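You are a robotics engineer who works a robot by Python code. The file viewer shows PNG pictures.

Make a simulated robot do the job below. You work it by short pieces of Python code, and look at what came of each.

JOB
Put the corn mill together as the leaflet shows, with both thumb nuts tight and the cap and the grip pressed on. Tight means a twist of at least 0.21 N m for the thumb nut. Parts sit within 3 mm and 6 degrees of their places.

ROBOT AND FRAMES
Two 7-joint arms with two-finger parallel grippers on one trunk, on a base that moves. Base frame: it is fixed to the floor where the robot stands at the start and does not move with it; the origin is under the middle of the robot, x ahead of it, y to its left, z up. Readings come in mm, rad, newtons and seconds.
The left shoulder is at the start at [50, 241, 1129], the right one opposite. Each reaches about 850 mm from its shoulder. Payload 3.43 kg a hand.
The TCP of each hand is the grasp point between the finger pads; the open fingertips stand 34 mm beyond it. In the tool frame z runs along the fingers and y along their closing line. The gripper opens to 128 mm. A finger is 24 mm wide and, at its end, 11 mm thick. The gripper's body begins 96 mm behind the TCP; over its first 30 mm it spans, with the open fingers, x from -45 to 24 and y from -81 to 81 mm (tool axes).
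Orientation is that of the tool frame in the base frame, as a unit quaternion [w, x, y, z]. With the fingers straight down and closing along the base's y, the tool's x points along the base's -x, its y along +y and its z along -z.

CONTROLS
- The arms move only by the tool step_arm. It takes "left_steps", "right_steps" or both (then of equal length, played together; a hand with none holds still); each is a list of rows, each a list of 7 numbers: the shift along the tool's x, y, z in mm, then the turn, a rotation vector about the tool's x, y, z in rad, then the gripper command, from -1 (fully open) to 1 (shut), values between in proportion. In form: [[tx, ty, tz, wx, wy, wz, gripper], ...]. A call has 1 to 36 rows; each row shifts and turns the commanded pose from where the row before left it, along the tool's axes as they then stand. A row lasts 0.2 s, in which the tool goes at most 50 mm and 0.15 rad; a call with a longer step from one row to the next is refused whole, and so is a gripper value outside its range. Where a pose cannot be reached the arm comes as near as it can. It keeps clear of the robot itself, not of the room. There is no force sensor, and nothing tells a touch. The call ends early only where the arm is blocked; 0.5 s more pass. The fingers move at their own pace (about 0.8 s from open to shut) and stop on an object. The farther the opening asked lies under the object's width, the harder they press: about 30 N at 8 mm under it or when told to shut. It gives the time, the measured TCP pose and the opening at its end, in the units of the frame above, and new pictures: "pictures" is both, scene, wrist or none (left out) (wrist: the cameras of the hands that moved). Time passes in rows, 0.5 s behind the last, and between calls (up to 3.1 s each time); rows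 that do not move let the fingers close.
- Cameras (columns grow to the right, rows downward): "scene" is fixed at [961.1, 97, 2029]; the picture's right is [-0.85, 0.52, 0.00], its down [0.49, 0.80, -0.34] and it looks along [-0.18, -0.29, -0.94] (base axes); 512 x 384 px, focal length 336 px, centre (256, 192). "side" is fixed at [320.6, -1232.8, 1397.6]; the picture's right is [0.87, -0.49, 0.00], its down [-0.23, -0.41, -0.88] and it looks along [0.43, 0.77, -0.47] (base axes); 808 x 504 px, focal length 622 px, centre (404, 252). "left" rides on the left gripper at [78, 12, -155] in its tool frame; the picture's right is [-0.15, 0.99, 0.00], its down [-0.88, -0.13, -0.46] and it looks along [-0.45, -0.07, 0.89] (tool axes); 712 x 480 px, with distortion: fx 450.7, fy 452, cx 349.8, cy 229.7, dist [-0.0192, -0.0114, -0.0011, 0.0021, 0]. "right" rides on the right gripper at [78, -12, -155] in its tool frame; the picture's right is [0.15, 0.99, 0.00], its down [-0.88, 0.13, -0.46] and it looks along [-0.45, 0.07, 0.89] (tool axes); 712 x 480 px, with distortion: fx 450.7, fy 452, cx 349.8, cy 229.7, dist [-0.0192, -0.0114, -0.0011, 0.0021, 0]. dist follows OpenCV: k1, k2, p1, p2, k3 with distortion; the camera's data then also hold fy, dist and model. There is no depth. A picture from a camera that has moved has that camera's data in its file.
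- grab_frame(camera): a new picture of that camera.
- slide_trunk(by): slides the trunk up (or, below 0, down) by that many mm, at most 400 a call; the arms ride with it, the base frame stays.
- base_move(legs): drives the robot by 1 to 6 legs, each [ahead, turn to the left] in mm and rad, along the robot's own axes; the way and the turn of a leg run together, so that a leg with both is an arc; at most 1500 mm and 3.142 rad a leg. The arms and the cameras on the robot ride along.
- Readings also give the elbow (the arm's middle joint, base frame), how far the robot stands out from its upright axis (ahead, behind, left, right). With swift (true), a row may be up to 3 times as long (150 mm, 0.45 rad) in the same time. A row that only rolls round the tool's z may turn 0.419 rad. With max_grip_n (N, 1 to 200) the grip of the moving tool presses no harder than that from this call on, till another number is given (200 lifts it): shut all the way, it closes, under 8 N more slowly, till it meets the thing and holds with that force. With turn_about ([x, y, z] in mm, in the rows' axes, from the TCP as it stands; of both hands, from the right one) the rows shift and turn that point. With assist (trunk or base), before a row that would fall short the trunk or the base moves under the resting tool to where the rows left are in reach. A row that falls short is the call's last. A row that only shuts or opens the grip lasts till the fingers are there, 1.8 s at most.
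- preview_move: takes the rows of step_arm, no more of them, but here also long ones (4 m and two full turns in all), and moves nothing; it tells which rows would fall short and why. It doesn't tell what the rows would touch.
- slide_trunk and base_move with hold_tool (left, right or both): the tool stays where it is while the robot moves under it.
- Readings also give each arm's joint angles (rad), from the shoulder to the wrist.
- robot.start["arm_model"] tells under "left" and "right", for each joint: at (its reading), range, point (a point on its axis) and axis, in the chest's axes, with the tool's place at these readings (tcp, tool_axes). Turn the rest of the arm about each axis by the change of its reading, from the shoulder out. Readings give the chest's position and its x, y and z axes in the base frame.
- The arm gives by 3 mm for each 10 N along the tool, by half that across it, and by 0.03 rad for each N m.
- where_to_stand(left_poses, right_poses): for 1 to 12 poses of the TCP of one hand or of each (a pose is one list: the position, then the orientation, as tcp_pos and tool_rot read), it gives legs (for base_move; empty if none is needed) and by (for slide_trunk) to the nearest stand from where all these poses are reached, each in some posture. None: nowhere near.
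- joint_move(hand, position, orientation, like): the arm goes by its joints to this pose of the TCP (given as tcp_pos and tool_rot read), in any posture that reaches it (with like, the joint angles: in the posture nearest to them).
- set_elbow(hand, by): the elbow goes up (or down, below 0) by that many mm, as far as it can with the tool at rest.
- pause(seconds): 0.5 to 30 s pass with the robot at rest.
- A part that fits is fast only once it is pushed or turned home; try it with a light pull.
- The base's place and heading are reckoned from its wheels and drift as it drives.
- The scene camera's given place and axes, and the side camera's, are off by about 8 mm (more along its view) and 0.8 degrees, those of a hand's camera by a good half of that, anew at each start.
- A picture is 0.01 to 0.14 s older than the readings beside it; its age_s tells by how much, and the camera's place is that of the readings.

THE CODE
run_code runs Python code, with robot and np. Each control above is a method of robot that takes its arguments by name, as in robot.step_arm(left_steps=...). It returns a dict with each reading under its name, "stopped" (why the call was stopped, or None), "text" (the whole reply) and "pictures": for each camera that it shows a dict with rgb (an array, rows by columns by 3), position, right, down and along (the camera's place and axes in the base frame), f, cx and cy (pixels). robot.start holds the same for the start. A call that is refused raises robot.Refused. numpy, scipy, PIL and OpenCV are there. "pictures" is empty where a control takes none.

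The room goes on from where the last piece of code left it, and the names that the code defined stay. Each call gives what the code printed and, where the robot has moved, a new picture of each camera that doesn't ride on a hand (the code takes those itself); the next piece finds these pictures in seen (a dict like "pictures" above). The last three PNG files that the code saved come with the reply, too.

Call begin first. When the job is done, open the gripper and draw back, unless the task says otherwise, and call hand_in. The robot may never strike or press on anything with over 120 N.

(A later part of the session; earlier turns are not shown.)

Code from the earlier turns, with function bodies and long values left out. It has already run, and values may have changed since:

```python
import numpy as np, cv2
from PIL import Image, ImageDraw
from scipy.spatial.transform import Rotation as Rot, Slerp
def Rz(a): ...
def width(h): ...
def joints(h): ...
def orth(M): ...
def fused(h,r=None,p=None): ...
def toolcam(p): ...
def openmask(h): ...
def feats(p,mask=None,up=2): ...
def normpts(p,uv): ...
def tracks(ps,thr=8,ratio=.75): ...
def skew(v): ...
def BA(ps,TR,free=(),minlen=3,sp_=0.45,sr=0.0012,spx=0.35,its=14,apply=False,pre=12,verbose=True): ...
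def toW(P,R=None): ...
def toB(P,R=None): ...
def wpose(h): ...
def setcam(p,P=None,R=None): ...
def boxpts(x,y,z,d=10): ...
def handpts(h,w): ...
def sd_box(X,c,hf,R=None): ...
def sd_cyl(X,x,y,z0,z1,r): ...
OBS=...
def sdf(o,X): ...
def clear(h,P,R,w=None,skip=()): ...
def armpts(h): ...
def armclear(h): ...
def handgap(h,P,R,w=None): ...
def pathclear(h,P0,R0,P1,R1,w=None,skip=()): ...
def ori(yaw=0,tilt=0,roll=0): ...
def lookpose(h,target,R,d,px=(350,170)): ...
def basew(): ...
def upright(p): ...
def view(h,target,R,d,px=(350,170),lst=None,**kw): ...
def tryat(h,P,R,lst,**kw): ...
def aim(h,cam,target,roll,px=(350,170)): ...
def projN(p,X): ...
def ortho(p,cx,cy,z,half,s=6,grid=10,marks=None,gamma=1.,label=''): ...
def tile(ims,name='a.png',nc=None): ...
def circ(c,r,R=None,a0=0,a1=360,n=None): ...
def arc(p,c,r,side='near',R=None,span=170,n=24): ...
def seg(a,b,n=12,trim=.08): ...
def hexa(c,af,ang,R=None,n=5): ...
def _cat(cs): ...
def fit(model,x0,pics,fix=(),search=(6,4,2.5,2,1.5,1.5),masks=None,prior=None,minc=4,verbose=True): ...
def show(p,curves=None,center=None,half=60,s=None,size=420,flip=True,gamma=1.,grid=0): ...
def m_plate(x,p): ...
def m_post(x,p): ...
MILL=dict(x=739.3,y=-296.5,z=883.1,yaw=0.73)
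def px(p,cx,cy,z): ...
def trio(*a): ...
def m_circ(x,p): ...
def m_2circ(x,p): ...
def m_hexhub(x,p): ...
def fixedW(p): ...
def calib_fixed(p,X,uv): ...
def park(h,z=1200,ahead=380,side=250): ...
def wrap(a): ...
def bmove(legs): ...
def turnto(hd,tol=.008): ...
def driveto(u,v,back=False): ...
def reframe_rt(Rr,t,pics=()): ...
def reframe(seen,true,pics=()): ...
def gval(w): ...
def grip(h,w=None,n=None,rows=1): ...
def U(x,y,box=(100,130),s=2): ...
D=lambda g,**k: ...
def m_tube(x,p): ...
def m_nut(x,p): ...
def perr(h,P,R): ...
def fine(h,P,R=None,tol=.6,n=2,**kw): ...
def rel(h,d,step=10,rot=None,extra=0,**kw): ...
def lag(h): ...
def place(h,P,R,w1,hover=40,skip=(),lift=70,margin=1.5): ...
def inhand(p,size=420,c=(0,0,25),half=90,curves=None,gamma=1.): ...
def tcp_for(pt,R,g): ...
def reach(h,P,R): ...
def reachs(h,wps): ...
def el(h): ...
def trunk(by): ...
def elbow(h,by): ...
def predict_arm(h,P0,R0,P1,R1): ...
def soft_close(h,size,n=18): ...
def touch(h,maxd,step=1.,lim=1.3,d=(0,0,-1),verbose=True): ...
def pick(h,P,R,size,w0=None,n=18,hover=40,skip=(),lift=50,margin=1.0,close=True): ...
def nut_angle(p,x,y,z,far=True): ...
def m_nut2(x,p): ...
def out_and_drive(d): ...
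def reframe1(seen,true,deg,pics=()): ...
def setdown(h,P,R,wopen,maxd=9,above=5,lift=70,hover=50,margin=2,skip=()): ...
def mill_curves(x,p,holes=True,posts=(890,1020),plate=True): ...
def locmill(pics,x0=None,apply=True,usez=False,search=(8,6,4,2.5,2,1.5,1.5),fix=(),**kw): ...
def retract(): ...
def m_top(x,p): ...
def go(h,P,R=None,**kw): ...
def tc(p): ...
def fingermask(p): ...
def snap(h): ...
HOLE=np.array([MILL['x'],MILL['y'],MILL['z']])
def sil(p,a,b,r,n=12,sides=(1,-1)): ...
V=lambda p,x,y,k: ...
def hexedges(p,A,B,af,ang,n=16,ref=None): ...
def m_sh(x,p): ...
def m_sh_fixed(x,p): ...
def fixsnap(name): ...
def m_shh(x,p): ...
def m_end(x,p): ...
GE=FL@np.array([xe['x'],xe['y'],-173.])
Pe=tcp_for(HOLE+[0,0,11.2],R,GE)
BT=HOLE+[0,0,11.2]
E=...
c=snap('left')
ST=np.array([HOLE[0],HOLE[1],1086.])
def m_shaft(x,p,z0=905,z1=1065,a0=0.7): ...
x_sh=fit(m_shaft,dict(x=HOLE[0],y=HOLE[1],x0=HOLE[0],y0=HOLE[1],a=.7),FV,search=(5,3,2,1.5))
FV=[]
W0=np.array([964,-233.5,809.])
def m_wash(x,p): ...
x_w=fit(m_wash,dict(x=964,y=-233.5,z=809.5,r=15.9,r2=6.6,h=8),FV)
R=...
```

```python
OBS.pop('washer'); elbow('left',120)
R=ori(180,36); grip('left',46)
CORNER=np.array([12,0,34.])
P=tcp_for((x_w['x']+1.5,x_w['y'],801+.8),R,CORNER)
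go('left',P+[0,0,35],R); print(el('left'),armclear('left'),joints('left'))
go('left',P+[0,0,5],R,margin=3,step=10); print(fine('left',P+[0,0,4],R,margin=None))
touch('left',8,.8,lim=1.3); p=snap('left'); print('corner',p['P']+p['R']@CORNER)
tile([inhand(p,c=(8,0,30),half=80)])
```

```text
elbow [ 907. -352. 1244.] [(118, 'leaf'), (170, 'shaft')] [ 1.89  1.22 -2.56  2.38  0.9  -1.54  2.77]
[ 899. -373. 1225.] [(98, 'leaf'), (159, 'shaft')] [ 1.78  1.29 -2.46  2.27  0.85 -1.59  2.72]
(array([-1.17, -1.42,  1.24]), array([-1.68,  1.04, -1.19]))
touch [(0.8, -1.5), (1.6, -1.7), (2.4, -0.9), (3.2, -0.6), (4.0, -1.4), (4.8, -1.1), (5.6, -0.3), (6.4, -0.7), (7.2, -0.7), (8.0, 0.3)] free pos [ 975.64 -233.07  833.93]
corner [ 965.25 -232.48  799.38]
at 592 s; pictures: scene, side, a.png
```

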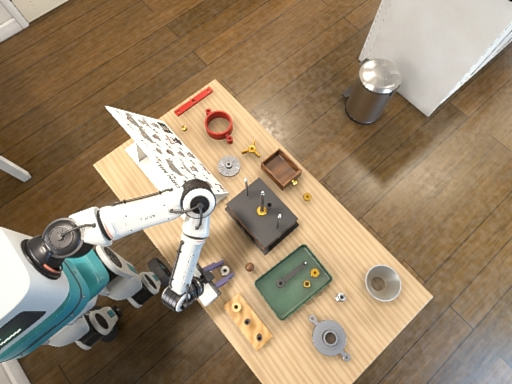

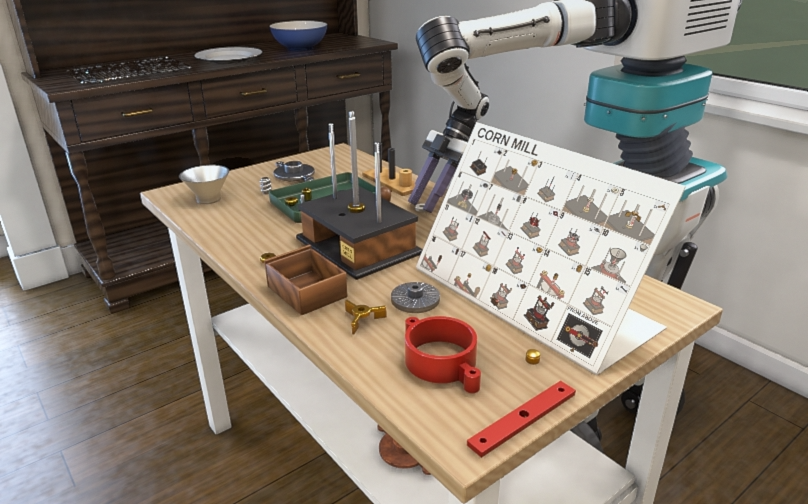

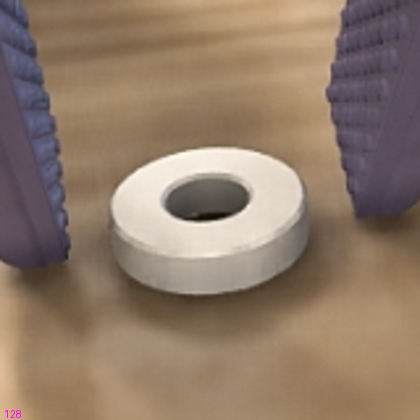

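```python
x=fit(m_wash,dict(x_w),[p],fix=('r','r2','h'),search=(4,3,2,1.5)); x=fit(m_wash,dict(x_w),[p],fix=('z',),search=(4,3,2,1.5))
print(rel('left',[0,0,2.2],2)); a=snap('left'); print('corner',a['P']+a['R']@CORNER)
print(soft_close('left',31,15)); b=snap('left'); rel('left',[0,0,15],4); c=snap('left'); print(width('left'))
tile([inhand(p,c=(8,0,30),half=70) for p in (a,b,c)])
```

```text
x=964.35(±0.76) y=-232.78 z=806.71(±0.51) r=15.81 r2=6.62 h=6.73 | inl 70/72 rms 0.29
x=965.70 y=-232.87 z=807.59 r=15.62 r2=6.59 h=6.77 | inl 70/72 rms 0.29
[0.73 0.29 0.48]
corner [ 965.6  -232.12  800.15]
31.0
30.9
at 596 s; pictures: scene, side, a.png
```

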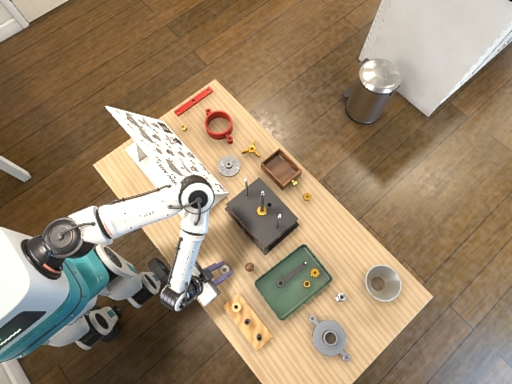

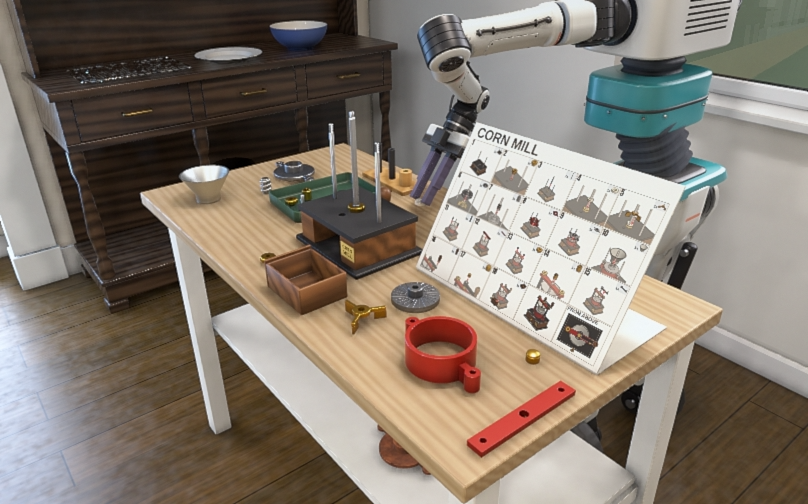

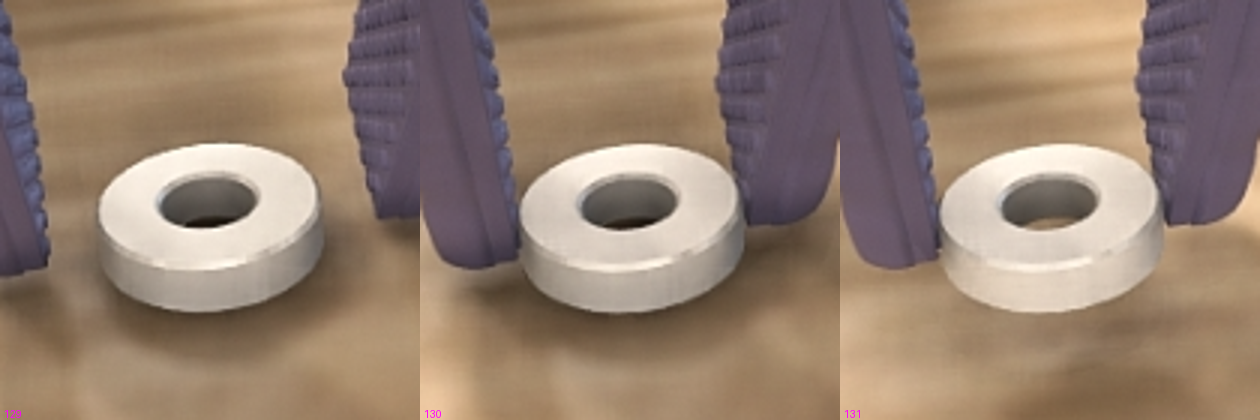

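```python
lib16=r'''
def m_pin(x,p):
    c=np.array([x['x'],x['y'],x['z']]); return [arc(p,c-[0,0,.9],3.9,'far',span=150,n=10)]+sil(p,c-[0,0,2],c-[0,0,9],4,5)
def heldpose(p,G,A): return p['P']+p['R']@G, p['R']@A
def sidezoom(c,curves=None,half=18,size=360,name='side'): return show(fixsnap(name),curves,c,half,flip=False,size=size)
'''
open('lib16.py','w').write(lib16); exec(lib16)
xw=fit(m_wash,dict(x_w,x=964,z=806.5),[b],fix=('z','r','r2','h'),search=(3,2,1.5))
G=b['R'].T@(np.array([xw['x'],xw['y'],xw['z']])-b['P']); Rg=b['R'].copy(); print(G)
R=Rg
go('left',wpose('left')[0]+[-20,-30,150],R); go('left',[900,-296,1150],R); print(el('left'),joints('left'))
P=tcp_for(ST+[0,0,7+12],R,G)
go('left',P+[40,0,10],R,skip=('shaft',)); a=snap('left'); print(fine('left',P,R,skip=('shaft',))); b=snap('left')
for p in (a,b):
    x_sh=fit(lambda x,p:m_shaft(dict(x,x0=x['x'],y0=x['y']),p,a0=3)+mill_curves(dict(x=x['x'],y=x['y'],z=x['z'],yaw=.73),p,holes=False),dict(x=HOLE[0],y=HOLE[1],z=883.1,a=3),[p],search=(4,3,2,1.5))
Wc=b['P']+b['R']@G; print('washer',Wc)
tile([Image.fromarray(upright(b)[100:,156:556]),show(b,m_pin(dict(x=ST[0],y=ST[1],z=ST[2]),b)+m_wash(dict(xw,x=Wc[0],y=Wc[1],z=Wc[2]),b),size=380),sidezoom(ST+[0,0,5],[circ(ST,4,n=8),circ(Wc,15.8,n=16)],size=380)])
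```

```text
x=962.99 y=-232.86 z=806.50 r=15.81 r2=6.62 h=6.73 | inl 67/72 rms 0.31
[ 7.28  0.03 30.18]
[ 903. -555. 1280.] [ 1.15  1.96 -0.74  2.39  1.41 -2.01  1.92]
(array([-1.46, -0.13, -1.24]), array([-0.08, -2.46,  0.74]))
x=737.66 y=-296.02 z=883.80(±0.43) a=4.32(±1.58) | inl 136/272 rms 0.35
x=736.79 y=-295.48 z=882.57(±0.58) a=1.45(±1.43) | inl 81/272 rms 0.35
washer [ 738.04 -296.31 1103.76]
at 604 s; pictures: scene, side, a.png
```

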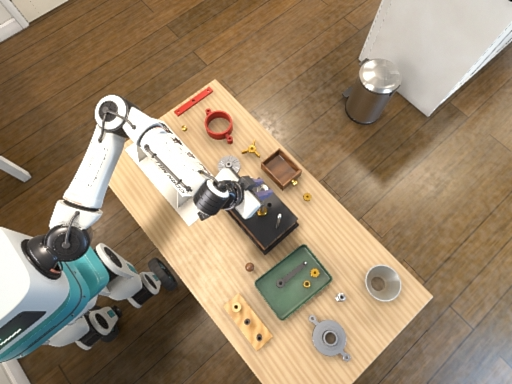

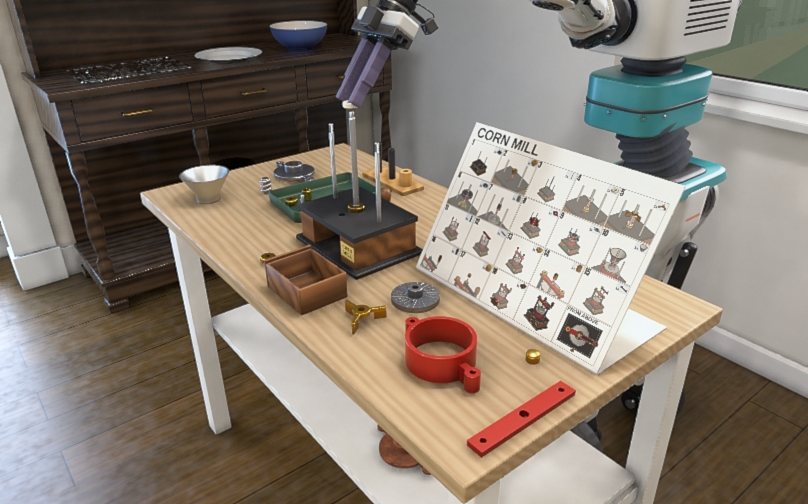

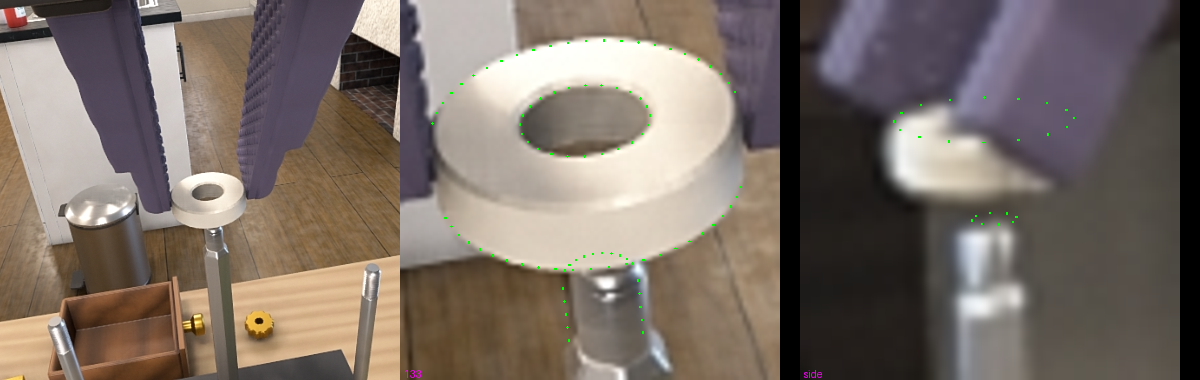

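```python
rel('left',[0.9,0.7,0]); print(rel('left',[0,0,-19],4)); b=snap('left'); Wc=b['P']+b['R']@G; print(Wc)
tile([show(b,None,Wc,45,size=400),sidezoom(ST+[0,0,-3],[circ(ST,4,n=8),circ(Wc,15.8,n=16)],size=400)])
```

```text
[0.37 0.54 0.02]
[ 740.6  -294.9  1085.83]
at 605 s; pictures: scene, side, a.png
```

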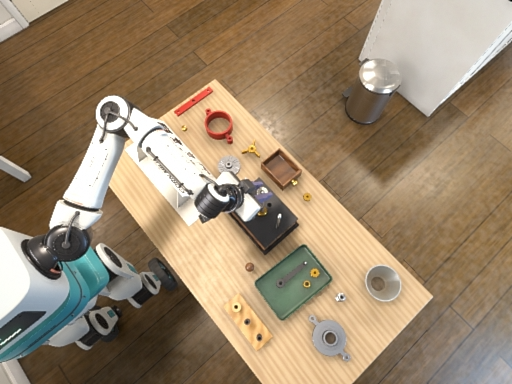

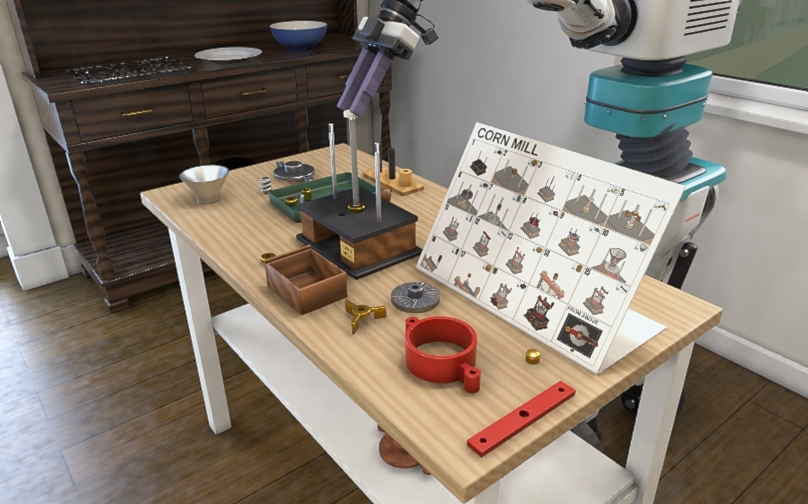

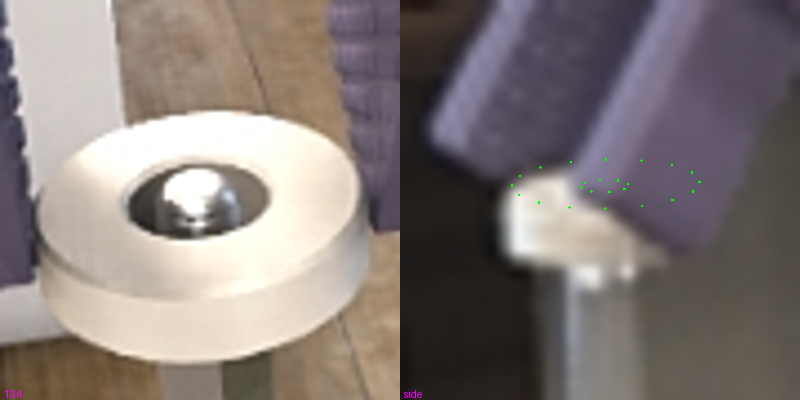

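```python
ims=[]
touch('left',16,2,lim=2.5); b=snap('left'); ims.append(show(toolcam(b),None,G,55,size=300))
for dz in (30,50):
    print(rel('left',[0,0,-dz],8)); b=snap('left'); ims.append(show(toolcam(b),None,G,55,size=300)); print(b['P']+b['R']@G,armclear('left'))
ims.append(sidezoom(HOLE+[0,0,105],None,62,size=300))
tile(ims)
```

```text
touch [(2.0, -1.1), (4.0, -0.9), (6.0, -1.2), (8.0, -0.2), (10.0, -0.3), (12.0, -1.2), (14.0, -0.1), (16.0, -0.9)] free pos [ 751.48 -295.31 1097.75]
[-0.62 -1.01 -0.27]
[ 739.59 -296.43 1039.72] [(151, 'leaf'), (164, 'shaft')]
[-0.88 -0.19 -1.42]
[ 739.41 -295.81  988.6 ] [(119, 'leaf'), (126, 'shaft')]
at 613 s; pictures: scene, side, a.png
```

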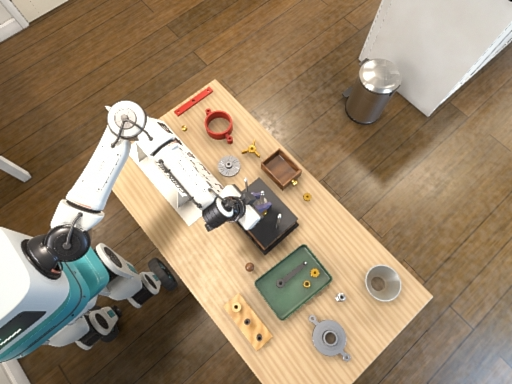

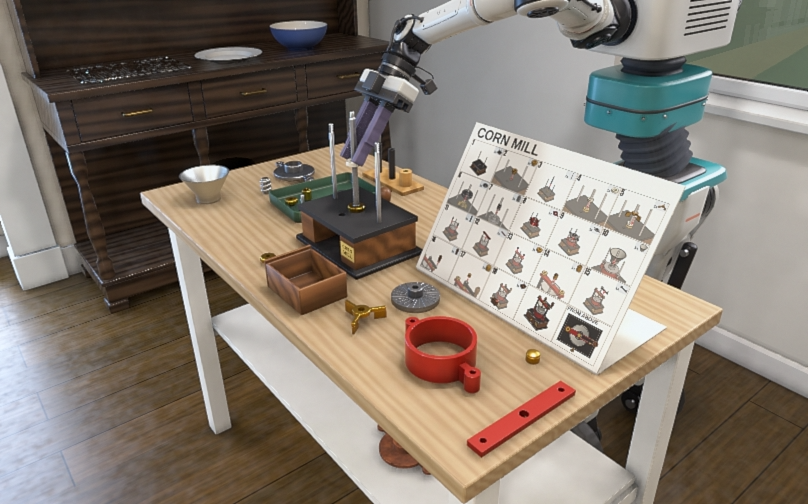

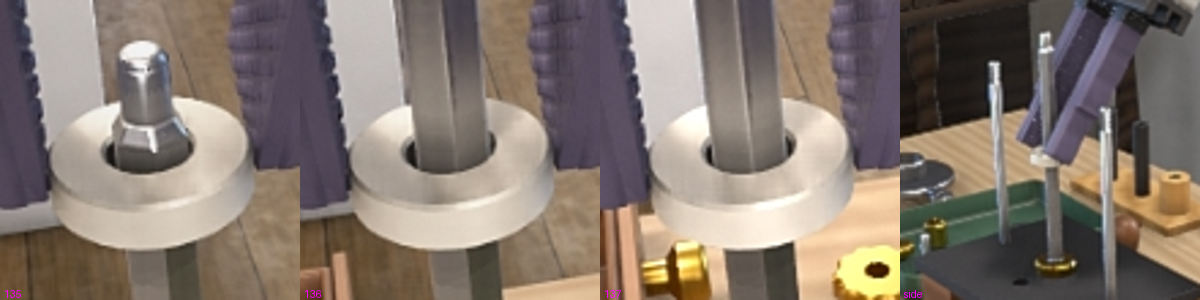

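```python
ims=[]
for dz in (45,36):
    print(rel('left',[0,0,-dz],8)); b=snap('left'); print(b['P']+b['R']@G,armclear('left'),clear('left',b['P'],b['R'],skip=('bush',))[:3])
ims.append(show(toolcam(b),None,G,55,size=300))
hit=touch('left',10,1,lim=1.6); b=snap('left'); print(b['P']+b['R']@G); ims.append(show(toolcam(b),None,G,55,size=300))
rel('left',[0,0,1.2]); grip('left',44); rel('left',[50,0,25],12); b=snap('left'); ims.append(show(b,None,HOLE+[0,0,15],55,size=300))
ims.append(sidezoom(HOLE+[0,0,15],None,22,size=300)); tile(ims)
```

```text
[-0.88  0.43 -0.3 ]
[ 739.43 -295.42  944.66] [(93, 'leaf'), (101, 'shaft')] [(5.3, 'finger', 'shaft'), (22.9, 'body', 'shaft'), (37.5, 'finger', 'postL')]
[-0.89  0.27 -0.58]
[ 739.17 -295.53  907.93] [(73, 'leaf'), (87, 'shaft')] [(5.4, 'finger', 'shaft'), (18.9, 'finger', 'mill'), (22.6, 'body', 'shaft')]
touch [(1.0, -0.1), (2.0, -0.7), (3.0, 0.3), (4.0, 0.8), (5.0, -0.7), (6.0, -0.1), (7.0, -0.4), (8.0, 0.3), (9.0, 1.4), (10.0, 2.0)] HIT pos [ 750.77 -296.16  929.14]
[ 738.81 -296.19  900.84]
at 623 s; pictures: scene, side, a.png
```

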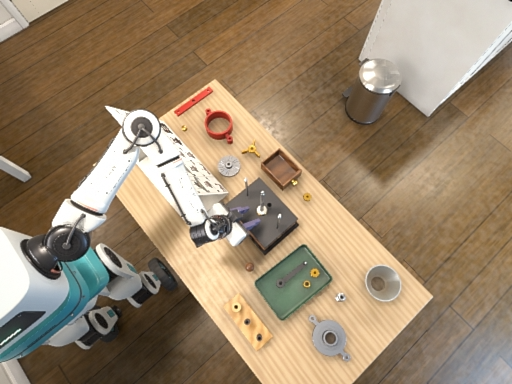

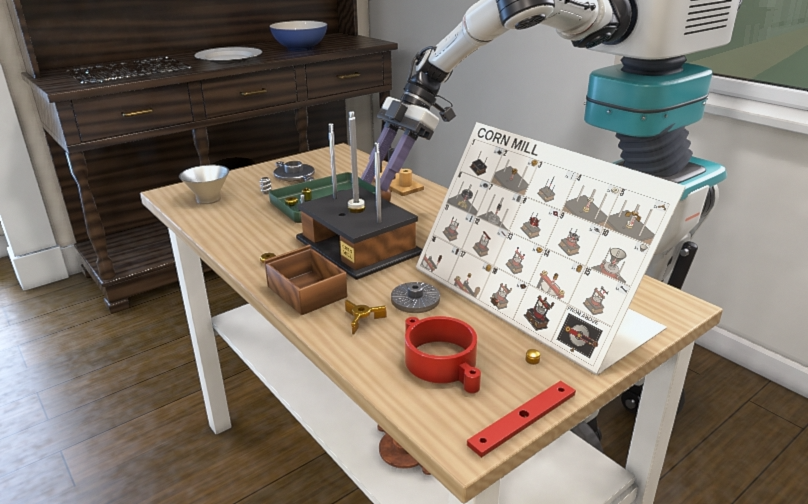

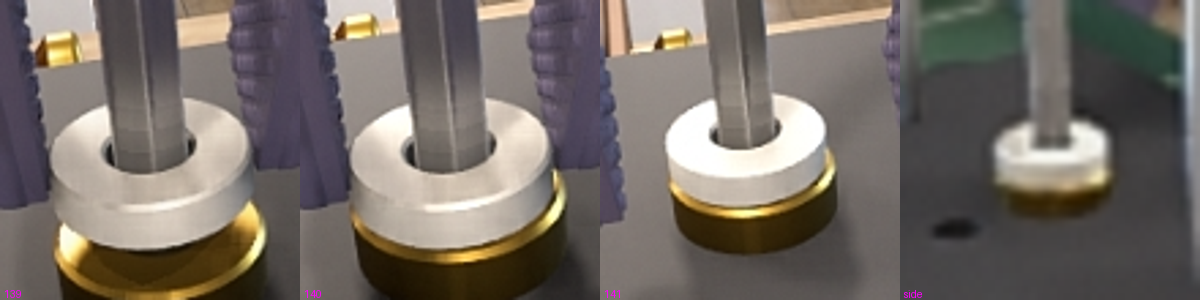

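```python
go('left',wpose('left')[0]+[70,10,60],R); go('left',[930,-230,1120],ori(160,25)); go('left',[1150,-140,1200],ori(100,10)); grip('left',128); park('left',z=1230); print(el('left'),joints('left'))
OBS['washer']=('cyl',HOLE[0],HOLE[1],883,901,17); OBS.pop('bush')
bx,by,bh=basew(); bmove([[-1090-by,0]])
driveto(1200,-1320,back=True); driveto(40,-1310,back=True); driveto(40,-330); turnto(0); print(basew())
```

```text
[ 985. -404. 1447.] [-0.23  2.36  0.73  1.96  2.29 -1.45  0.79]
at [ 1208.97 -1313.       0.78]
at [   56.59 -1289.84    -0.03]
at [  36.2  -337.25    1.58]
(np.float64(36.11266166750558), np.float64(-337.04691182155517), np.float64(7.317130253101721e-05))
at 666 s; pictures: scene, side
```

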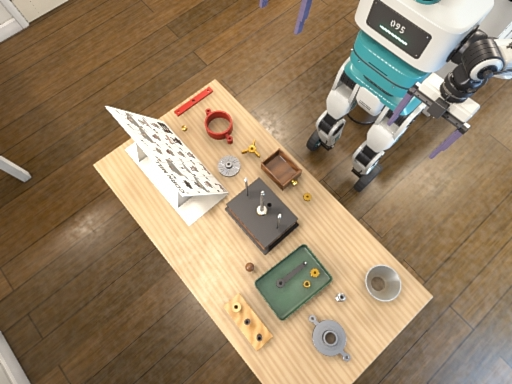

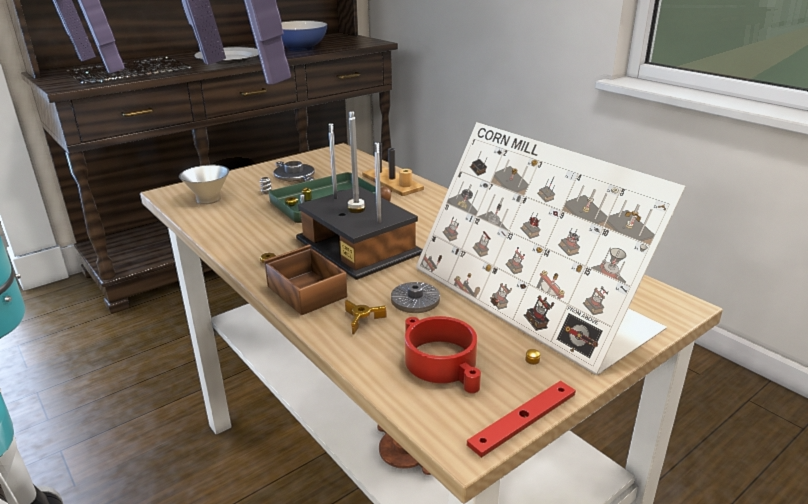

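```python
go('right',[520,-480,1180],ori(25,25)); a=snap('right')
ortho(a,740,-330,883,(170,250),2,20).save('a.png')
```

```text
at 668 s; pictures: scene, side, a.png
```

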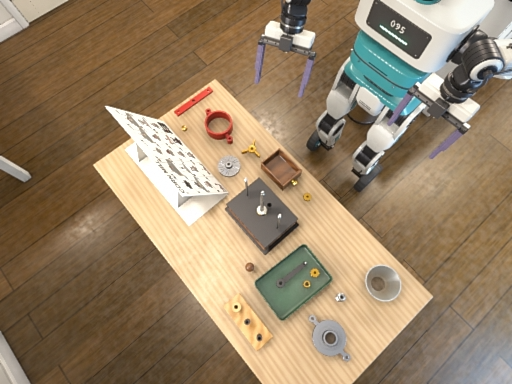

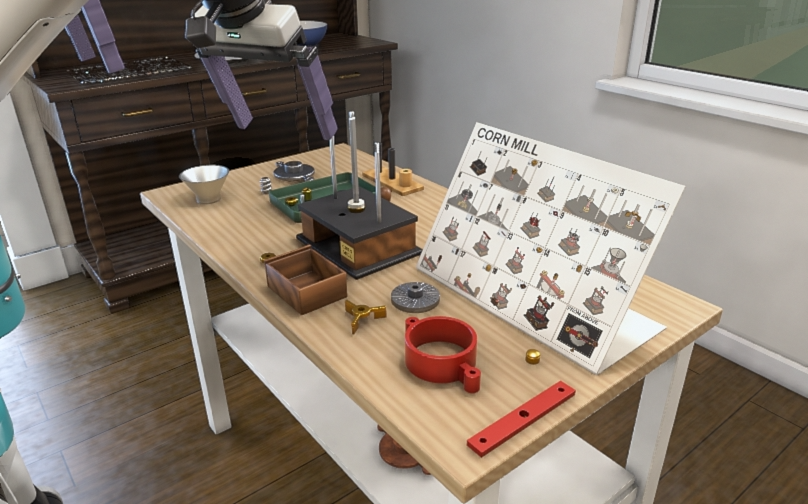

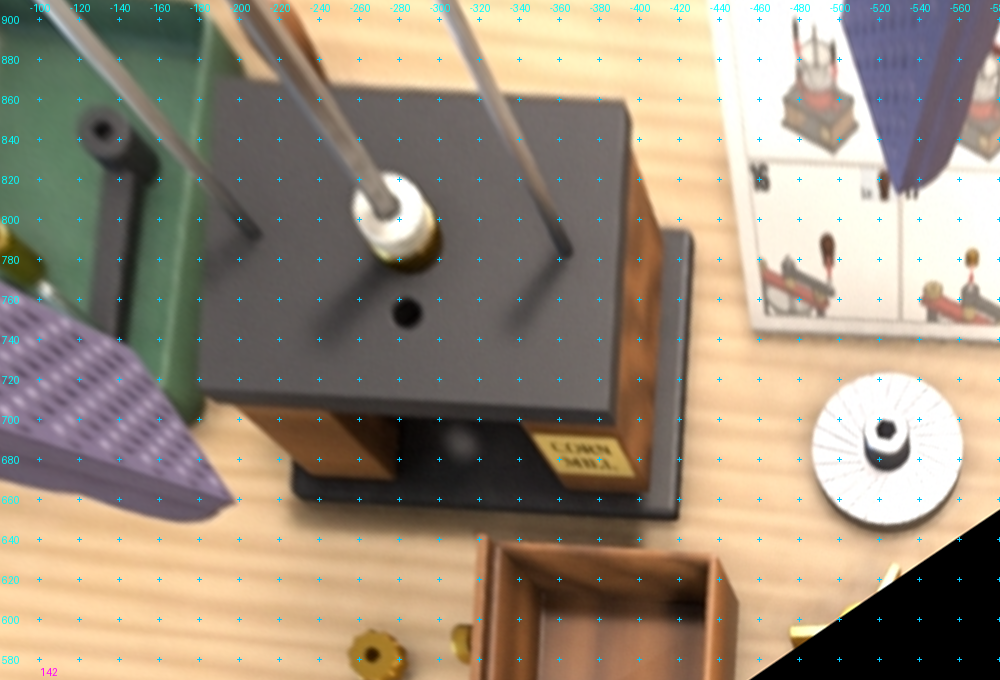

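```python
MK=dict(holes=False)
def mill_curves(x,p,holes=False,posts=(890,1020),plate=True):
    R=Rz(np.radians(x['yaw'])); c=np.array([x['x'],x['y'],x['z']]); L=lambda a,b,z=0:c+R@np.array([a,b,z]); cs=[]
    if holes: cs+=[circ(L(-34.93,0),8,n=20)]
    if plate:
        V=[(77.5,102.6),(-77.5,102.6),(-77.5,-102.6),(77.5,-102.6)]
        for i in range(4): cs.append(seg(L(*V[i]),L(*V[(i+1)%4]),24,.04))
    if posts:
        for k in(-1,1): cs+=sil(p,L(0,78*k,posts[0]-883.1),L(0,78*k,posts[1]-883.1),3.95,20)
    return cs
x=locmill([a],dict(x=788,y=-286,yaw=-3),holes=True,fix=('z',),search=(4,3,2,1.5))
bx,by,bh=basew(); turnto(np.arctan2(-309-by,255-bx)); bx,by,bh=basew(); bmove([[255-bx,0]]); turnto(0); print(basew())
NV=[]
tryat('right',[640,-440,1100],ori(40,25),NV); tryat('left',[640,-150,1100],ori(-40,25),NV)
tile([show(p,mill_curves(MILL,p,True),size=480) for p in NV])
```

```text
x=787.62 y=-285.89 z=883.10 yaw=-3.16 | inl 189/196 rms 0.40
reframe yaw deg 3.89 base [  -7.02 -398.16    0.07]
(np.float64(239.5080121610725), np.float64(-312.88994661577294), np.float64(-0.004334899762627272))
pic 143
pic 144
at 678 s; pictures: scene, side, a.png
```

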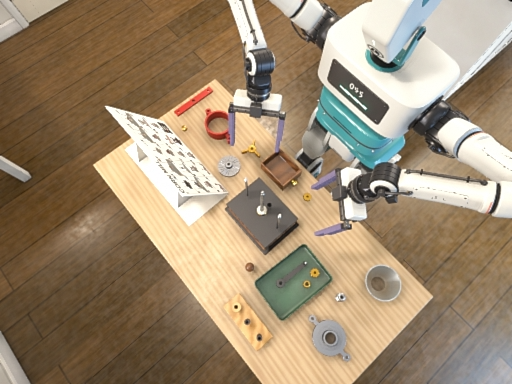

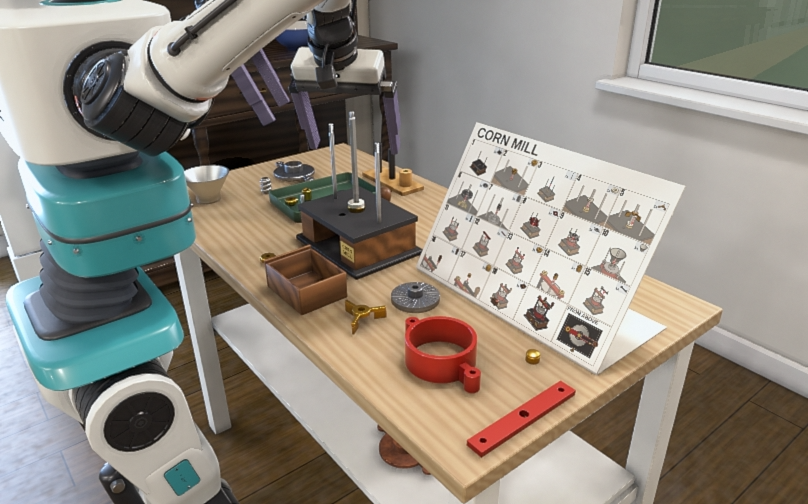

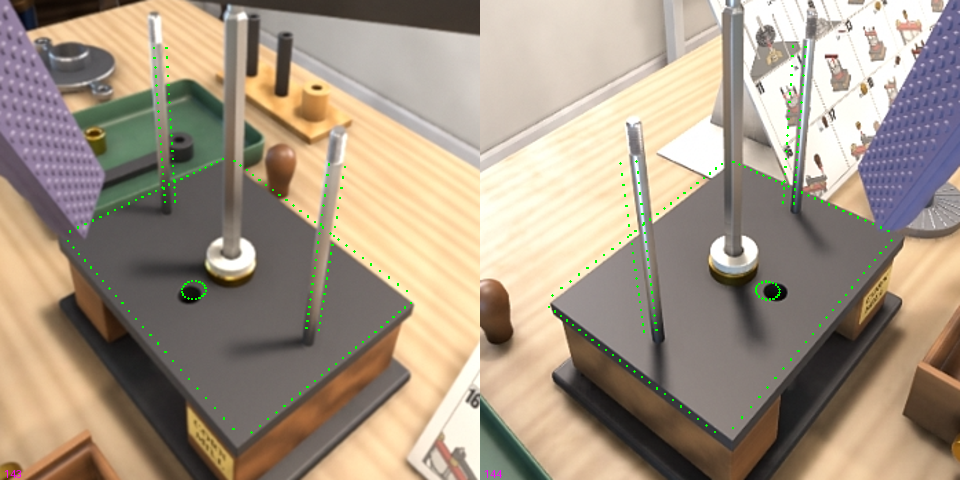

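```python
x=locmill(NV,dict(x=735,y=-299),holes=True,search=(5,3,2,1.5,1.5))
for p in NV: locmill([p],apply=False,holes=True,search=(3,2,1.5))
x_sh=fit(lambda x,p:m_shaft(x,p,z0=912,a0=3),dict(x=HOLE[0],y=HOLE[1],x0=HOLE[0],y0=HOLE[1],a=3),NV,search=(5,3,2,1.5))
S0=np.array([591,-528,822.]); RV=[]
go('right',[600,-560,1030],ori(45,15))
view('right',S0,ori(20,0),270,lst=RV,margin=12); view('right',S0,ori(66,34),250,lst=RV,margin=12); print(el('right'),joints('right'))
def m_sw(x,p):
    c=np.array([x['x'],x['y'],x['z']]); cs=hexa(c,x['af'],x['a'])
    for k in range(3):
        R=Rz(np.radians(x['b']+120*k)); cs+=[seg(c+R@[18,s*x['t'],0],c+R@[x['L']-1,s*x['t'],0],8) for s in(-1,1)]+[seg(c+R@[x['L'],-1.5,0],c+R@[x['L'],1.5,0],3),circ(c,15,R,20,100,8)]
    return cs
x_s=fit(m_sw,dict(x=591,y=-528,z=822,af=11.5,a=5.7,b=95.7,t=2.5,L=43),RV,search=(4,3,2,1.5))
tile([show(p,m_sw(x_s,p),size=450) for p in RV])
```

```text
x=734.32 y=-299.17 z=882.75 yaw=0.33 | inl 360/392 rms 0.35
reframe yaw deg 0.4 base [ 244.49 -313.35    0.  ]
x=739.18 y=-296.87 z=883.66(±0.56) yaw=0.72 | inl 176/196 rms 0.38
x=738.99 y=-296.30 z=882.87(±0.45) yaw=0.70 | inl 188/196 rms 0.23
x=740.12 y=-296.70 x0=739.97 y0=-296.61 a=-1.56(±1.48) | inl 173/192 rms 0.46
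pic 145 [ 576.46 -539.46  924.68]
pic 146 [ 572.63 -581.11  885.34]
[ 326. -863. 1245.] [-0.43  1.69 -0.21  2.23  1.68 -0.49 -0.71]
x=590.74 y=-528.55 z=823.89 af=11.26 a=6.18(±4.11) b=95.91 t=2.46 L=41.36 | inl 192/222 rms 0.47
at 684 s; pictures: scene, side, a.png
```

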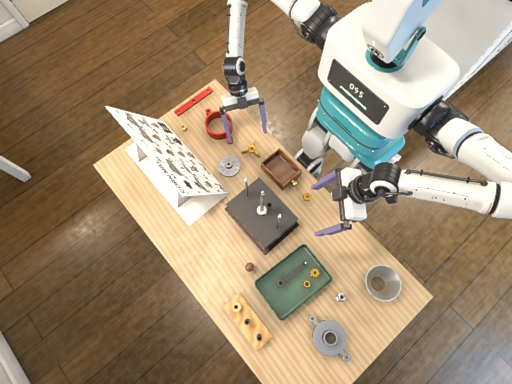

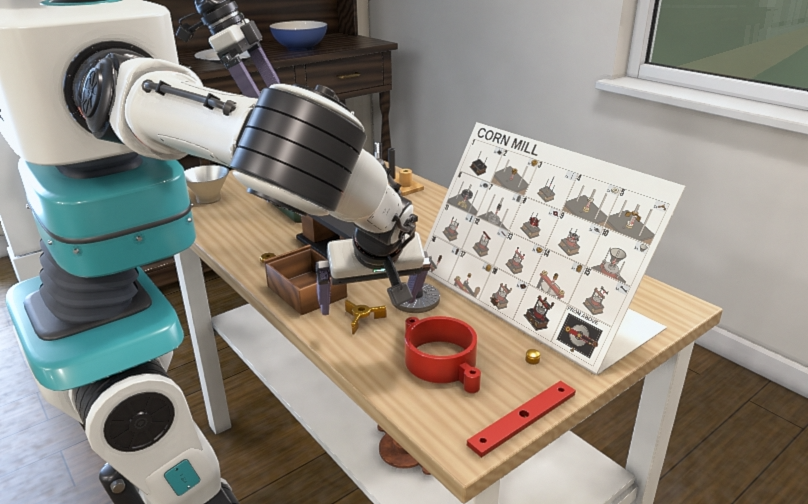

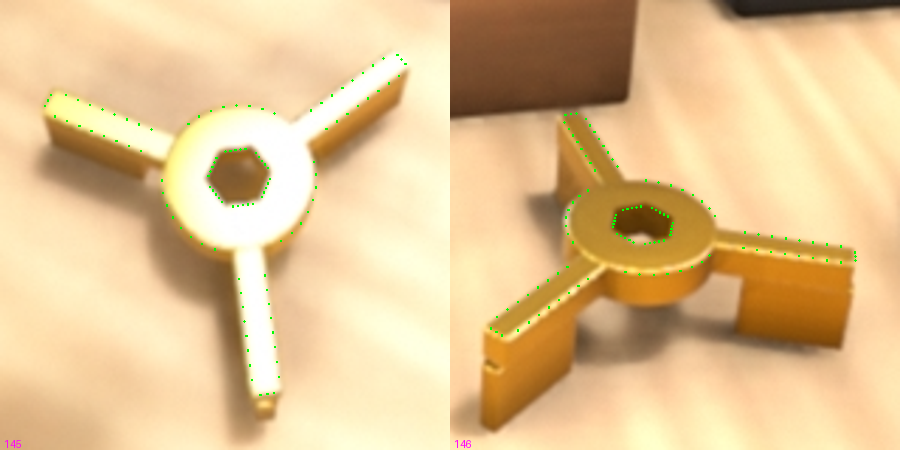

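```python
OBS['burr']=('cyl',702.7,-534.2,801,811,45); OBS['burrboss']=('cyl',702.7,-534.2,801,826,12); OBS['cap']=('cyl',735,-785,801,820,12); OBS['ringear1']=('cyl',629.6,-617.8,801,831,12); OBS['ringear2']=('cyl',617.3,-771.7,801,831,12); OBS['nut1']=('cyl',558,-241,801,817,16)
hd=x_s['b']+240+90-360; R=ori(hd,36); f=Rz(np.radians(hd))@np.array([1.,0,0]); bl=Rz(np.radians(x_s['b']+240))@np.array([1.,0,0])
C=np.array([x_s['x'],x_s['y'],808.5])+bl*13.4-f*3
P=tcp_for(C,R,CORNER); print(hd,clear('right',P,R,72)[:3])
ps=pick('right',P,R,57,w0=72,n=25,hover=30,lift=30)
b=ps[1]
xs=fit(m_sw,dict(x_s,z=823.2,L=41.6),[b],fix=('z','t','L','af'),search=(4,3,2,1.5))
def asif(p,ref):
    "picture p with the camera pose of ref: for things that ride with the hand"
    q=dict(p); 
    for k in('position','right','down','along','P','R'): q[k]=ref[k]
    return q
xs2=fit(m_sw,xs,[asif(ps[2],b)],fix=('z','t','L','af'),search=(3,2,1.5))
tile([inhand(ps[0],half=120),show(b,m_sw(xs,b)),show(asif(ps[2],b),m_sw(xs2,b))])
```

```text
65.91233542539328 [(7.2, 'finger', 'table'), (11.2, 'finger', 'burr'), (26.9, 'finger', 'ringear1')]
at [ 0.24  0.57 -0.1 ] [ 0.8  -4.59 -4.27]
width 55.6 grasp pose [ 597.82 -545.55  843.22] lag [ 0.08  0.57 -0.19]
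width 55.6
x=589.65 y=-527.68 z=823.20 af=11.26 a=6.14(±5.10) b=95.86 t=2.46 L=41.60 | inl 77/111 rms 0.47
x=589.74 y=-527.73 z=823.20 af=11.26 a=6.90(±5.18) b=95.89 t=2.46 L=41.60 | inl 79/111 rms 0.51
at 694 s; pictures: scene, side, a.png
```

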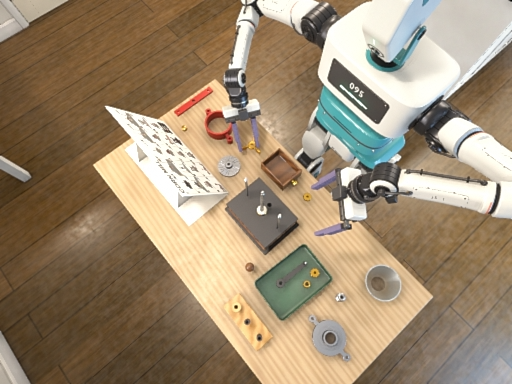

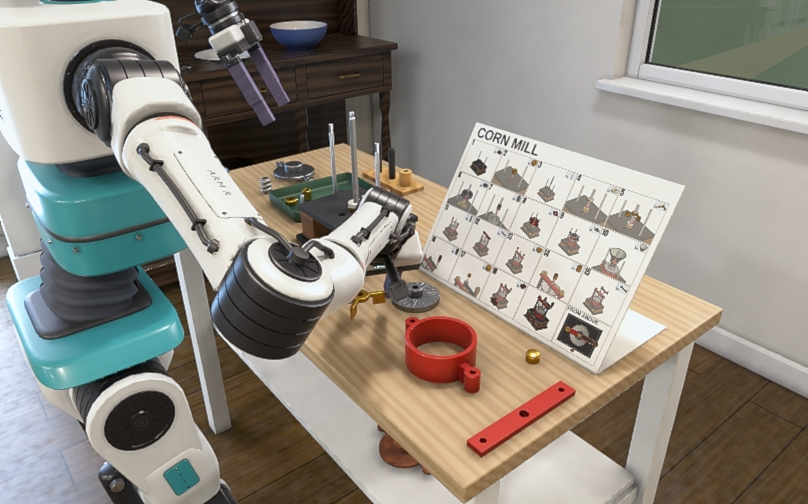

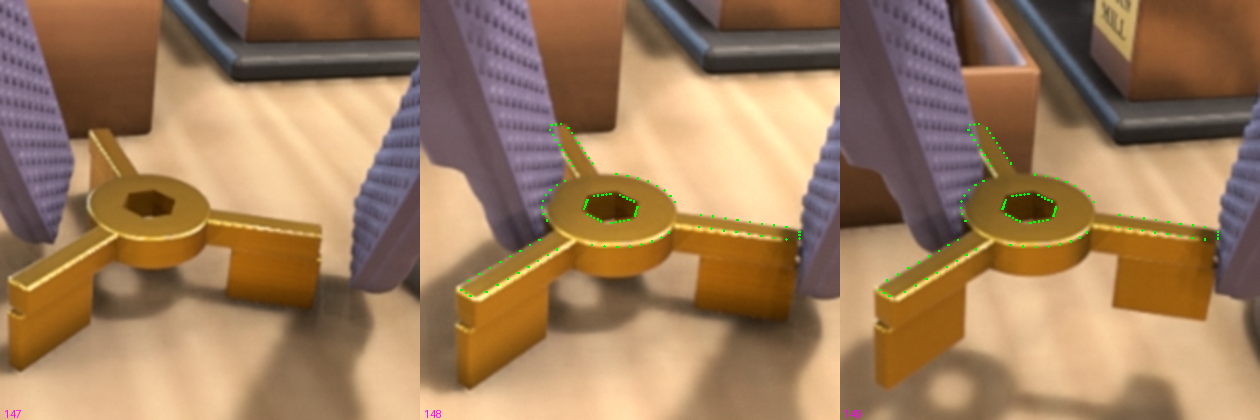

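```python
G=b['R'].T@(np.array([xs['x'],xs['y'],xs['z']])-b['P']); Rg=b['R'].copy(); yaw_g=xs['b']+240-360; print(G,yaw_g)
ST=np.array([739.6,-296.5,1085.])
go('left',[700,-80,1180],ori(-70,25))
P,Rl=aim('left',(790,-45,1200),ST,0,px=(350,190)); print(P); go('left',P,Rl)
elbow('right',200)
go('right',wpose('right')[0]+[0,0,130],Rg)
R=Rz(np.radians(-90-yaw_g))@Rg     # gripped blade points to -v
go('right',[620,-450,1130],Rz(np.radians(-45))@Rg)
P=tcp_for(ST+[0,0,14],R,G); go('right',P+[-60,0,25],R); go('right',P+[0,0,25],R); print(fine('right',P,R,skip=('shaft',)))
a=snap('left'); b=snap('right'); print(el('right'),el('left'),handgap('right',*wpose('right')))
C=b['P']+b['R']@G; x0=dict(xs,x=C[0],y=C[1],z=C[2],a=0,b=30)
tile([show(p,m_sw(x0,p)+m_pin(dict(zip('xyz',ST)),p),size=600) for p in (a,b)])
```

```text
[ 1.32 14.82 23.78] -24.139146178904582
[ 759.18 -199.46 1147.95]
elbow [ 372. -856. 1232.] [(160, 'ring'), (190, 'ringear1')] [ 1.78  1.38 -2.45  2.18  1.54 -0.42 -0.54]
Traceback (most recent call last):
  File "code91", line 9, in <module>
    go('right',[620,-450,1130],Rz(np.radians(-45))@Rg)
    ~~^^^^^^^^^^^^^^^^^^^^^^^^^^^^^^^^^^^^^^^^^^^^^^^^
RuntimeError: PREVIEW: right hand would fall short: row 4, 5, 6, 7 (row 4: joint 4 at its end (1 is at the shoulder); short by 22.0 mm and 0.122 rad; the last pose is in reach with the trunk moved by -50.0 mm; with assist the robot looks for a place from which the rows are in reach)
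at 702 s; pictures: scene, side
```

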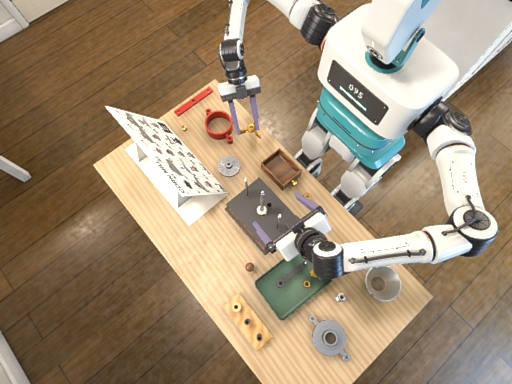

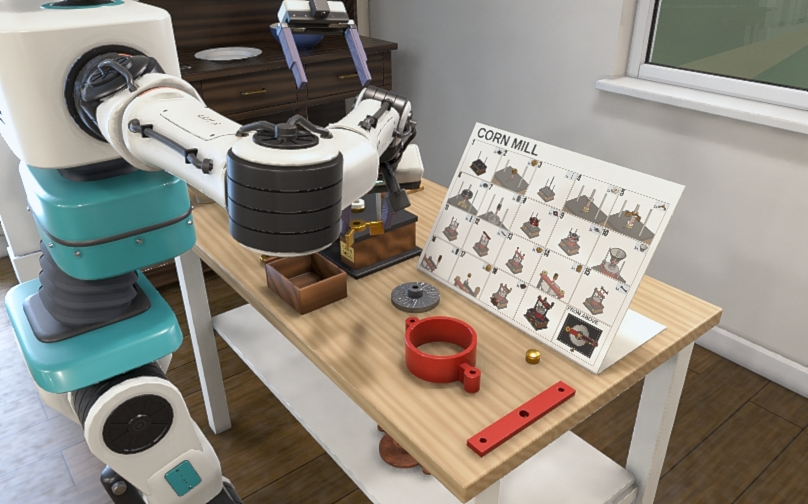

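```python
P,Rl=aim('left',(800,-20,1200),ST,0,px=(350,190)); go('left',P,Rl)
go('right',[690,-520,1130],Rz(np.radians(-10))@Rg); print(el('right'),joints('right'))
go('right',[705,-400,1150],Rz(np.radians(-45))@Rg); print(el('right'),joints('right'))
P=tcp_for(ST+[0,0,14],R,G); go('right',P+[0,0,28],R); print(fine('right',P,R,skip=('shaft',)))
a=snap('left'); b=snap('right'); print(el('right'),joints('right'),el('left'),handgap('right',*wpose('right')))
C=b['P']+b['R']@G; x0=dict(xs,x=C[0],y=C[1],z=C[2],a=0,b=30)
tile([show(p,m_sw(x0,p)+m_pin(dict(zip('xyz',ST)),p),size=600) for p in (a,b)])
```

```text
[ 394. -839. 1286.] [ 2.18  1.24 -1.93  2.09  1.95 -1.04 -0.17]
[ 488. -735. 1389.] [ 2.31  0.68 -1.95  2.17  1.52 -1.06  1.18]
(array([-0.03,  1.26, -0.09]), array([ 0.67,  3.66, -4.29]))
[ 539. -588. 1414.] [ 2.26  0.17 -1.96  1.88  1.52 -1.2   1.72] [ 528.  110. 1313.] 57.9189299741756
at 710 s; pictures: scene, side, a.png
```

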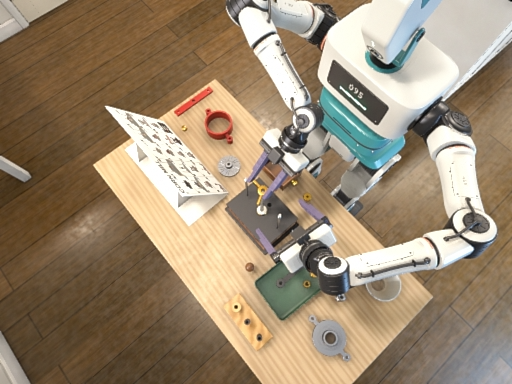

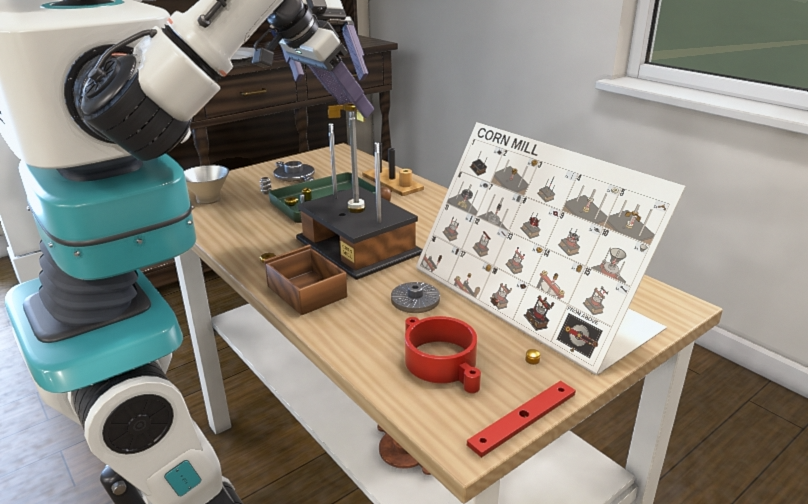

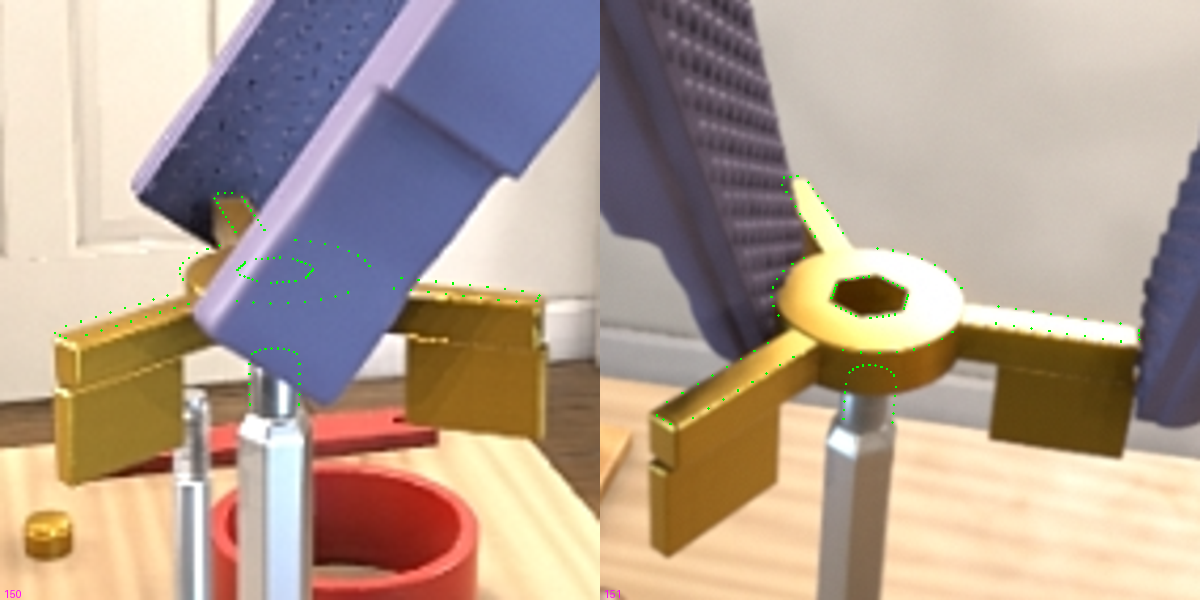

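```python
lib17=r'''
def m_shtop(x,p,z0=1000,z1=1066,a0=0):
    B=np.array([x['x'],x['y'],1085.]); A=np.array([HOLE[0]+.3,HOLE[1],885.]); f=lambda z:A+(B-A)*(z-885)/200; v=p['position']-ST; vc=np.degrees(np.arctan2(v[1],v[0])); out=[]
    for k in range(6):
        if abs((a0+60*k-vc+180)%360-180)<118:
            t=np.radians(x['a']+60*k); o=np.array([np.cos(t),np.sin(t),0])*x['af']/np.sqrt(3); out.append(seg(f(z0)+o,f(z1)+o,24,0))
    return out
def occl(p,h):
    "mask out the other hand h, as it stands in picture p"
    P,R=fused(h,p['r']); P=p['W'][0].T@(P-p['W'][1]); R=p['W'][0].T@R; w=p['r'][h+'_width']/2; m=p['mask'].copy(); out=[]
    for k in(-1,1):
        for (y1,z0,z1) in((12,5,34.3),(21,-96,12)):
            out.append(np.array([(x,k*y,z) for x in(-12.5,12.5) for y in(w-.3,w+y1) for z in(z0,z1)])@R.T+P)
    near=sorted(range(4),key=lambda i:np.linalg.norm(out[(i//2)*2].mean(0)-p['position']))[:2]
    for i in near: cv2.fillConvexPoly(m,cv2.convexHull(projN(p,out[i]).round().astype(np.int32)),0)
    p['mask']=cv2.erode(m,np.ones((3,3),np.uint8)); return p
def tiltR(x): return Rot.from_rotvec(np.radians([x.get('rx',0),x.get('ry',0),0])).as_matrix()
'''
open('lib17.py','w').write(lib17); exec(lib17)
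def m_sw2(x,p):
    c=np.array([x['x'],x['y'],x['z']]); Q=tiltR(x); cs=hexa(c,11.4,x['b']-30,Q) if p['h']=='right' else []
    for k in range(3):
        R=Q@Rz(np.radians(x['b']+120*k)); s=np.sign((p['position']-ST)@Rz(np.radians(30+120*k))[:,1])
        cs+=[seg(c+R@[18,-s*2.2,0],c+R@[41,-s*2.2,0],10),seg(c+R@[21,s*2,-x['H']],c+R@[41,s*2,-x['H']],10),seg(c+R@[x['r1'],0,-10],c+R@[x['r1'],0,-20],4)]
    return cs
occl(a,'right')
xsh=fit(m_shtop,dict(x=ST[0],y=ST[1],a=0,af=11.03),[a,b],fix=('af',),search=(3,2,1.5))
xw=fit(m_sw2,dict(x=C[0],y=C[1],z=C[2],b=30,rx=0,ry=0,H=22,r1=20),[a,b],search=(3,2,1.5))
tile([show(p,m_sw2(xw,p)+m_shtop(xsh,p),size=600) for p in (a,b)])
```

```text
x=739.73 y=-295.42 a=3.37(±0.85) af=11.03 | inl 190/192 rms 0.38
x=741.00 y=-295.24 z=1098.62 b=30.05 rx=0.12(±0.40) ry=0.99 H=22.31 r1=19.65 | inl 118/174 rms 0.40
at 710 s; pictures: a.png
```

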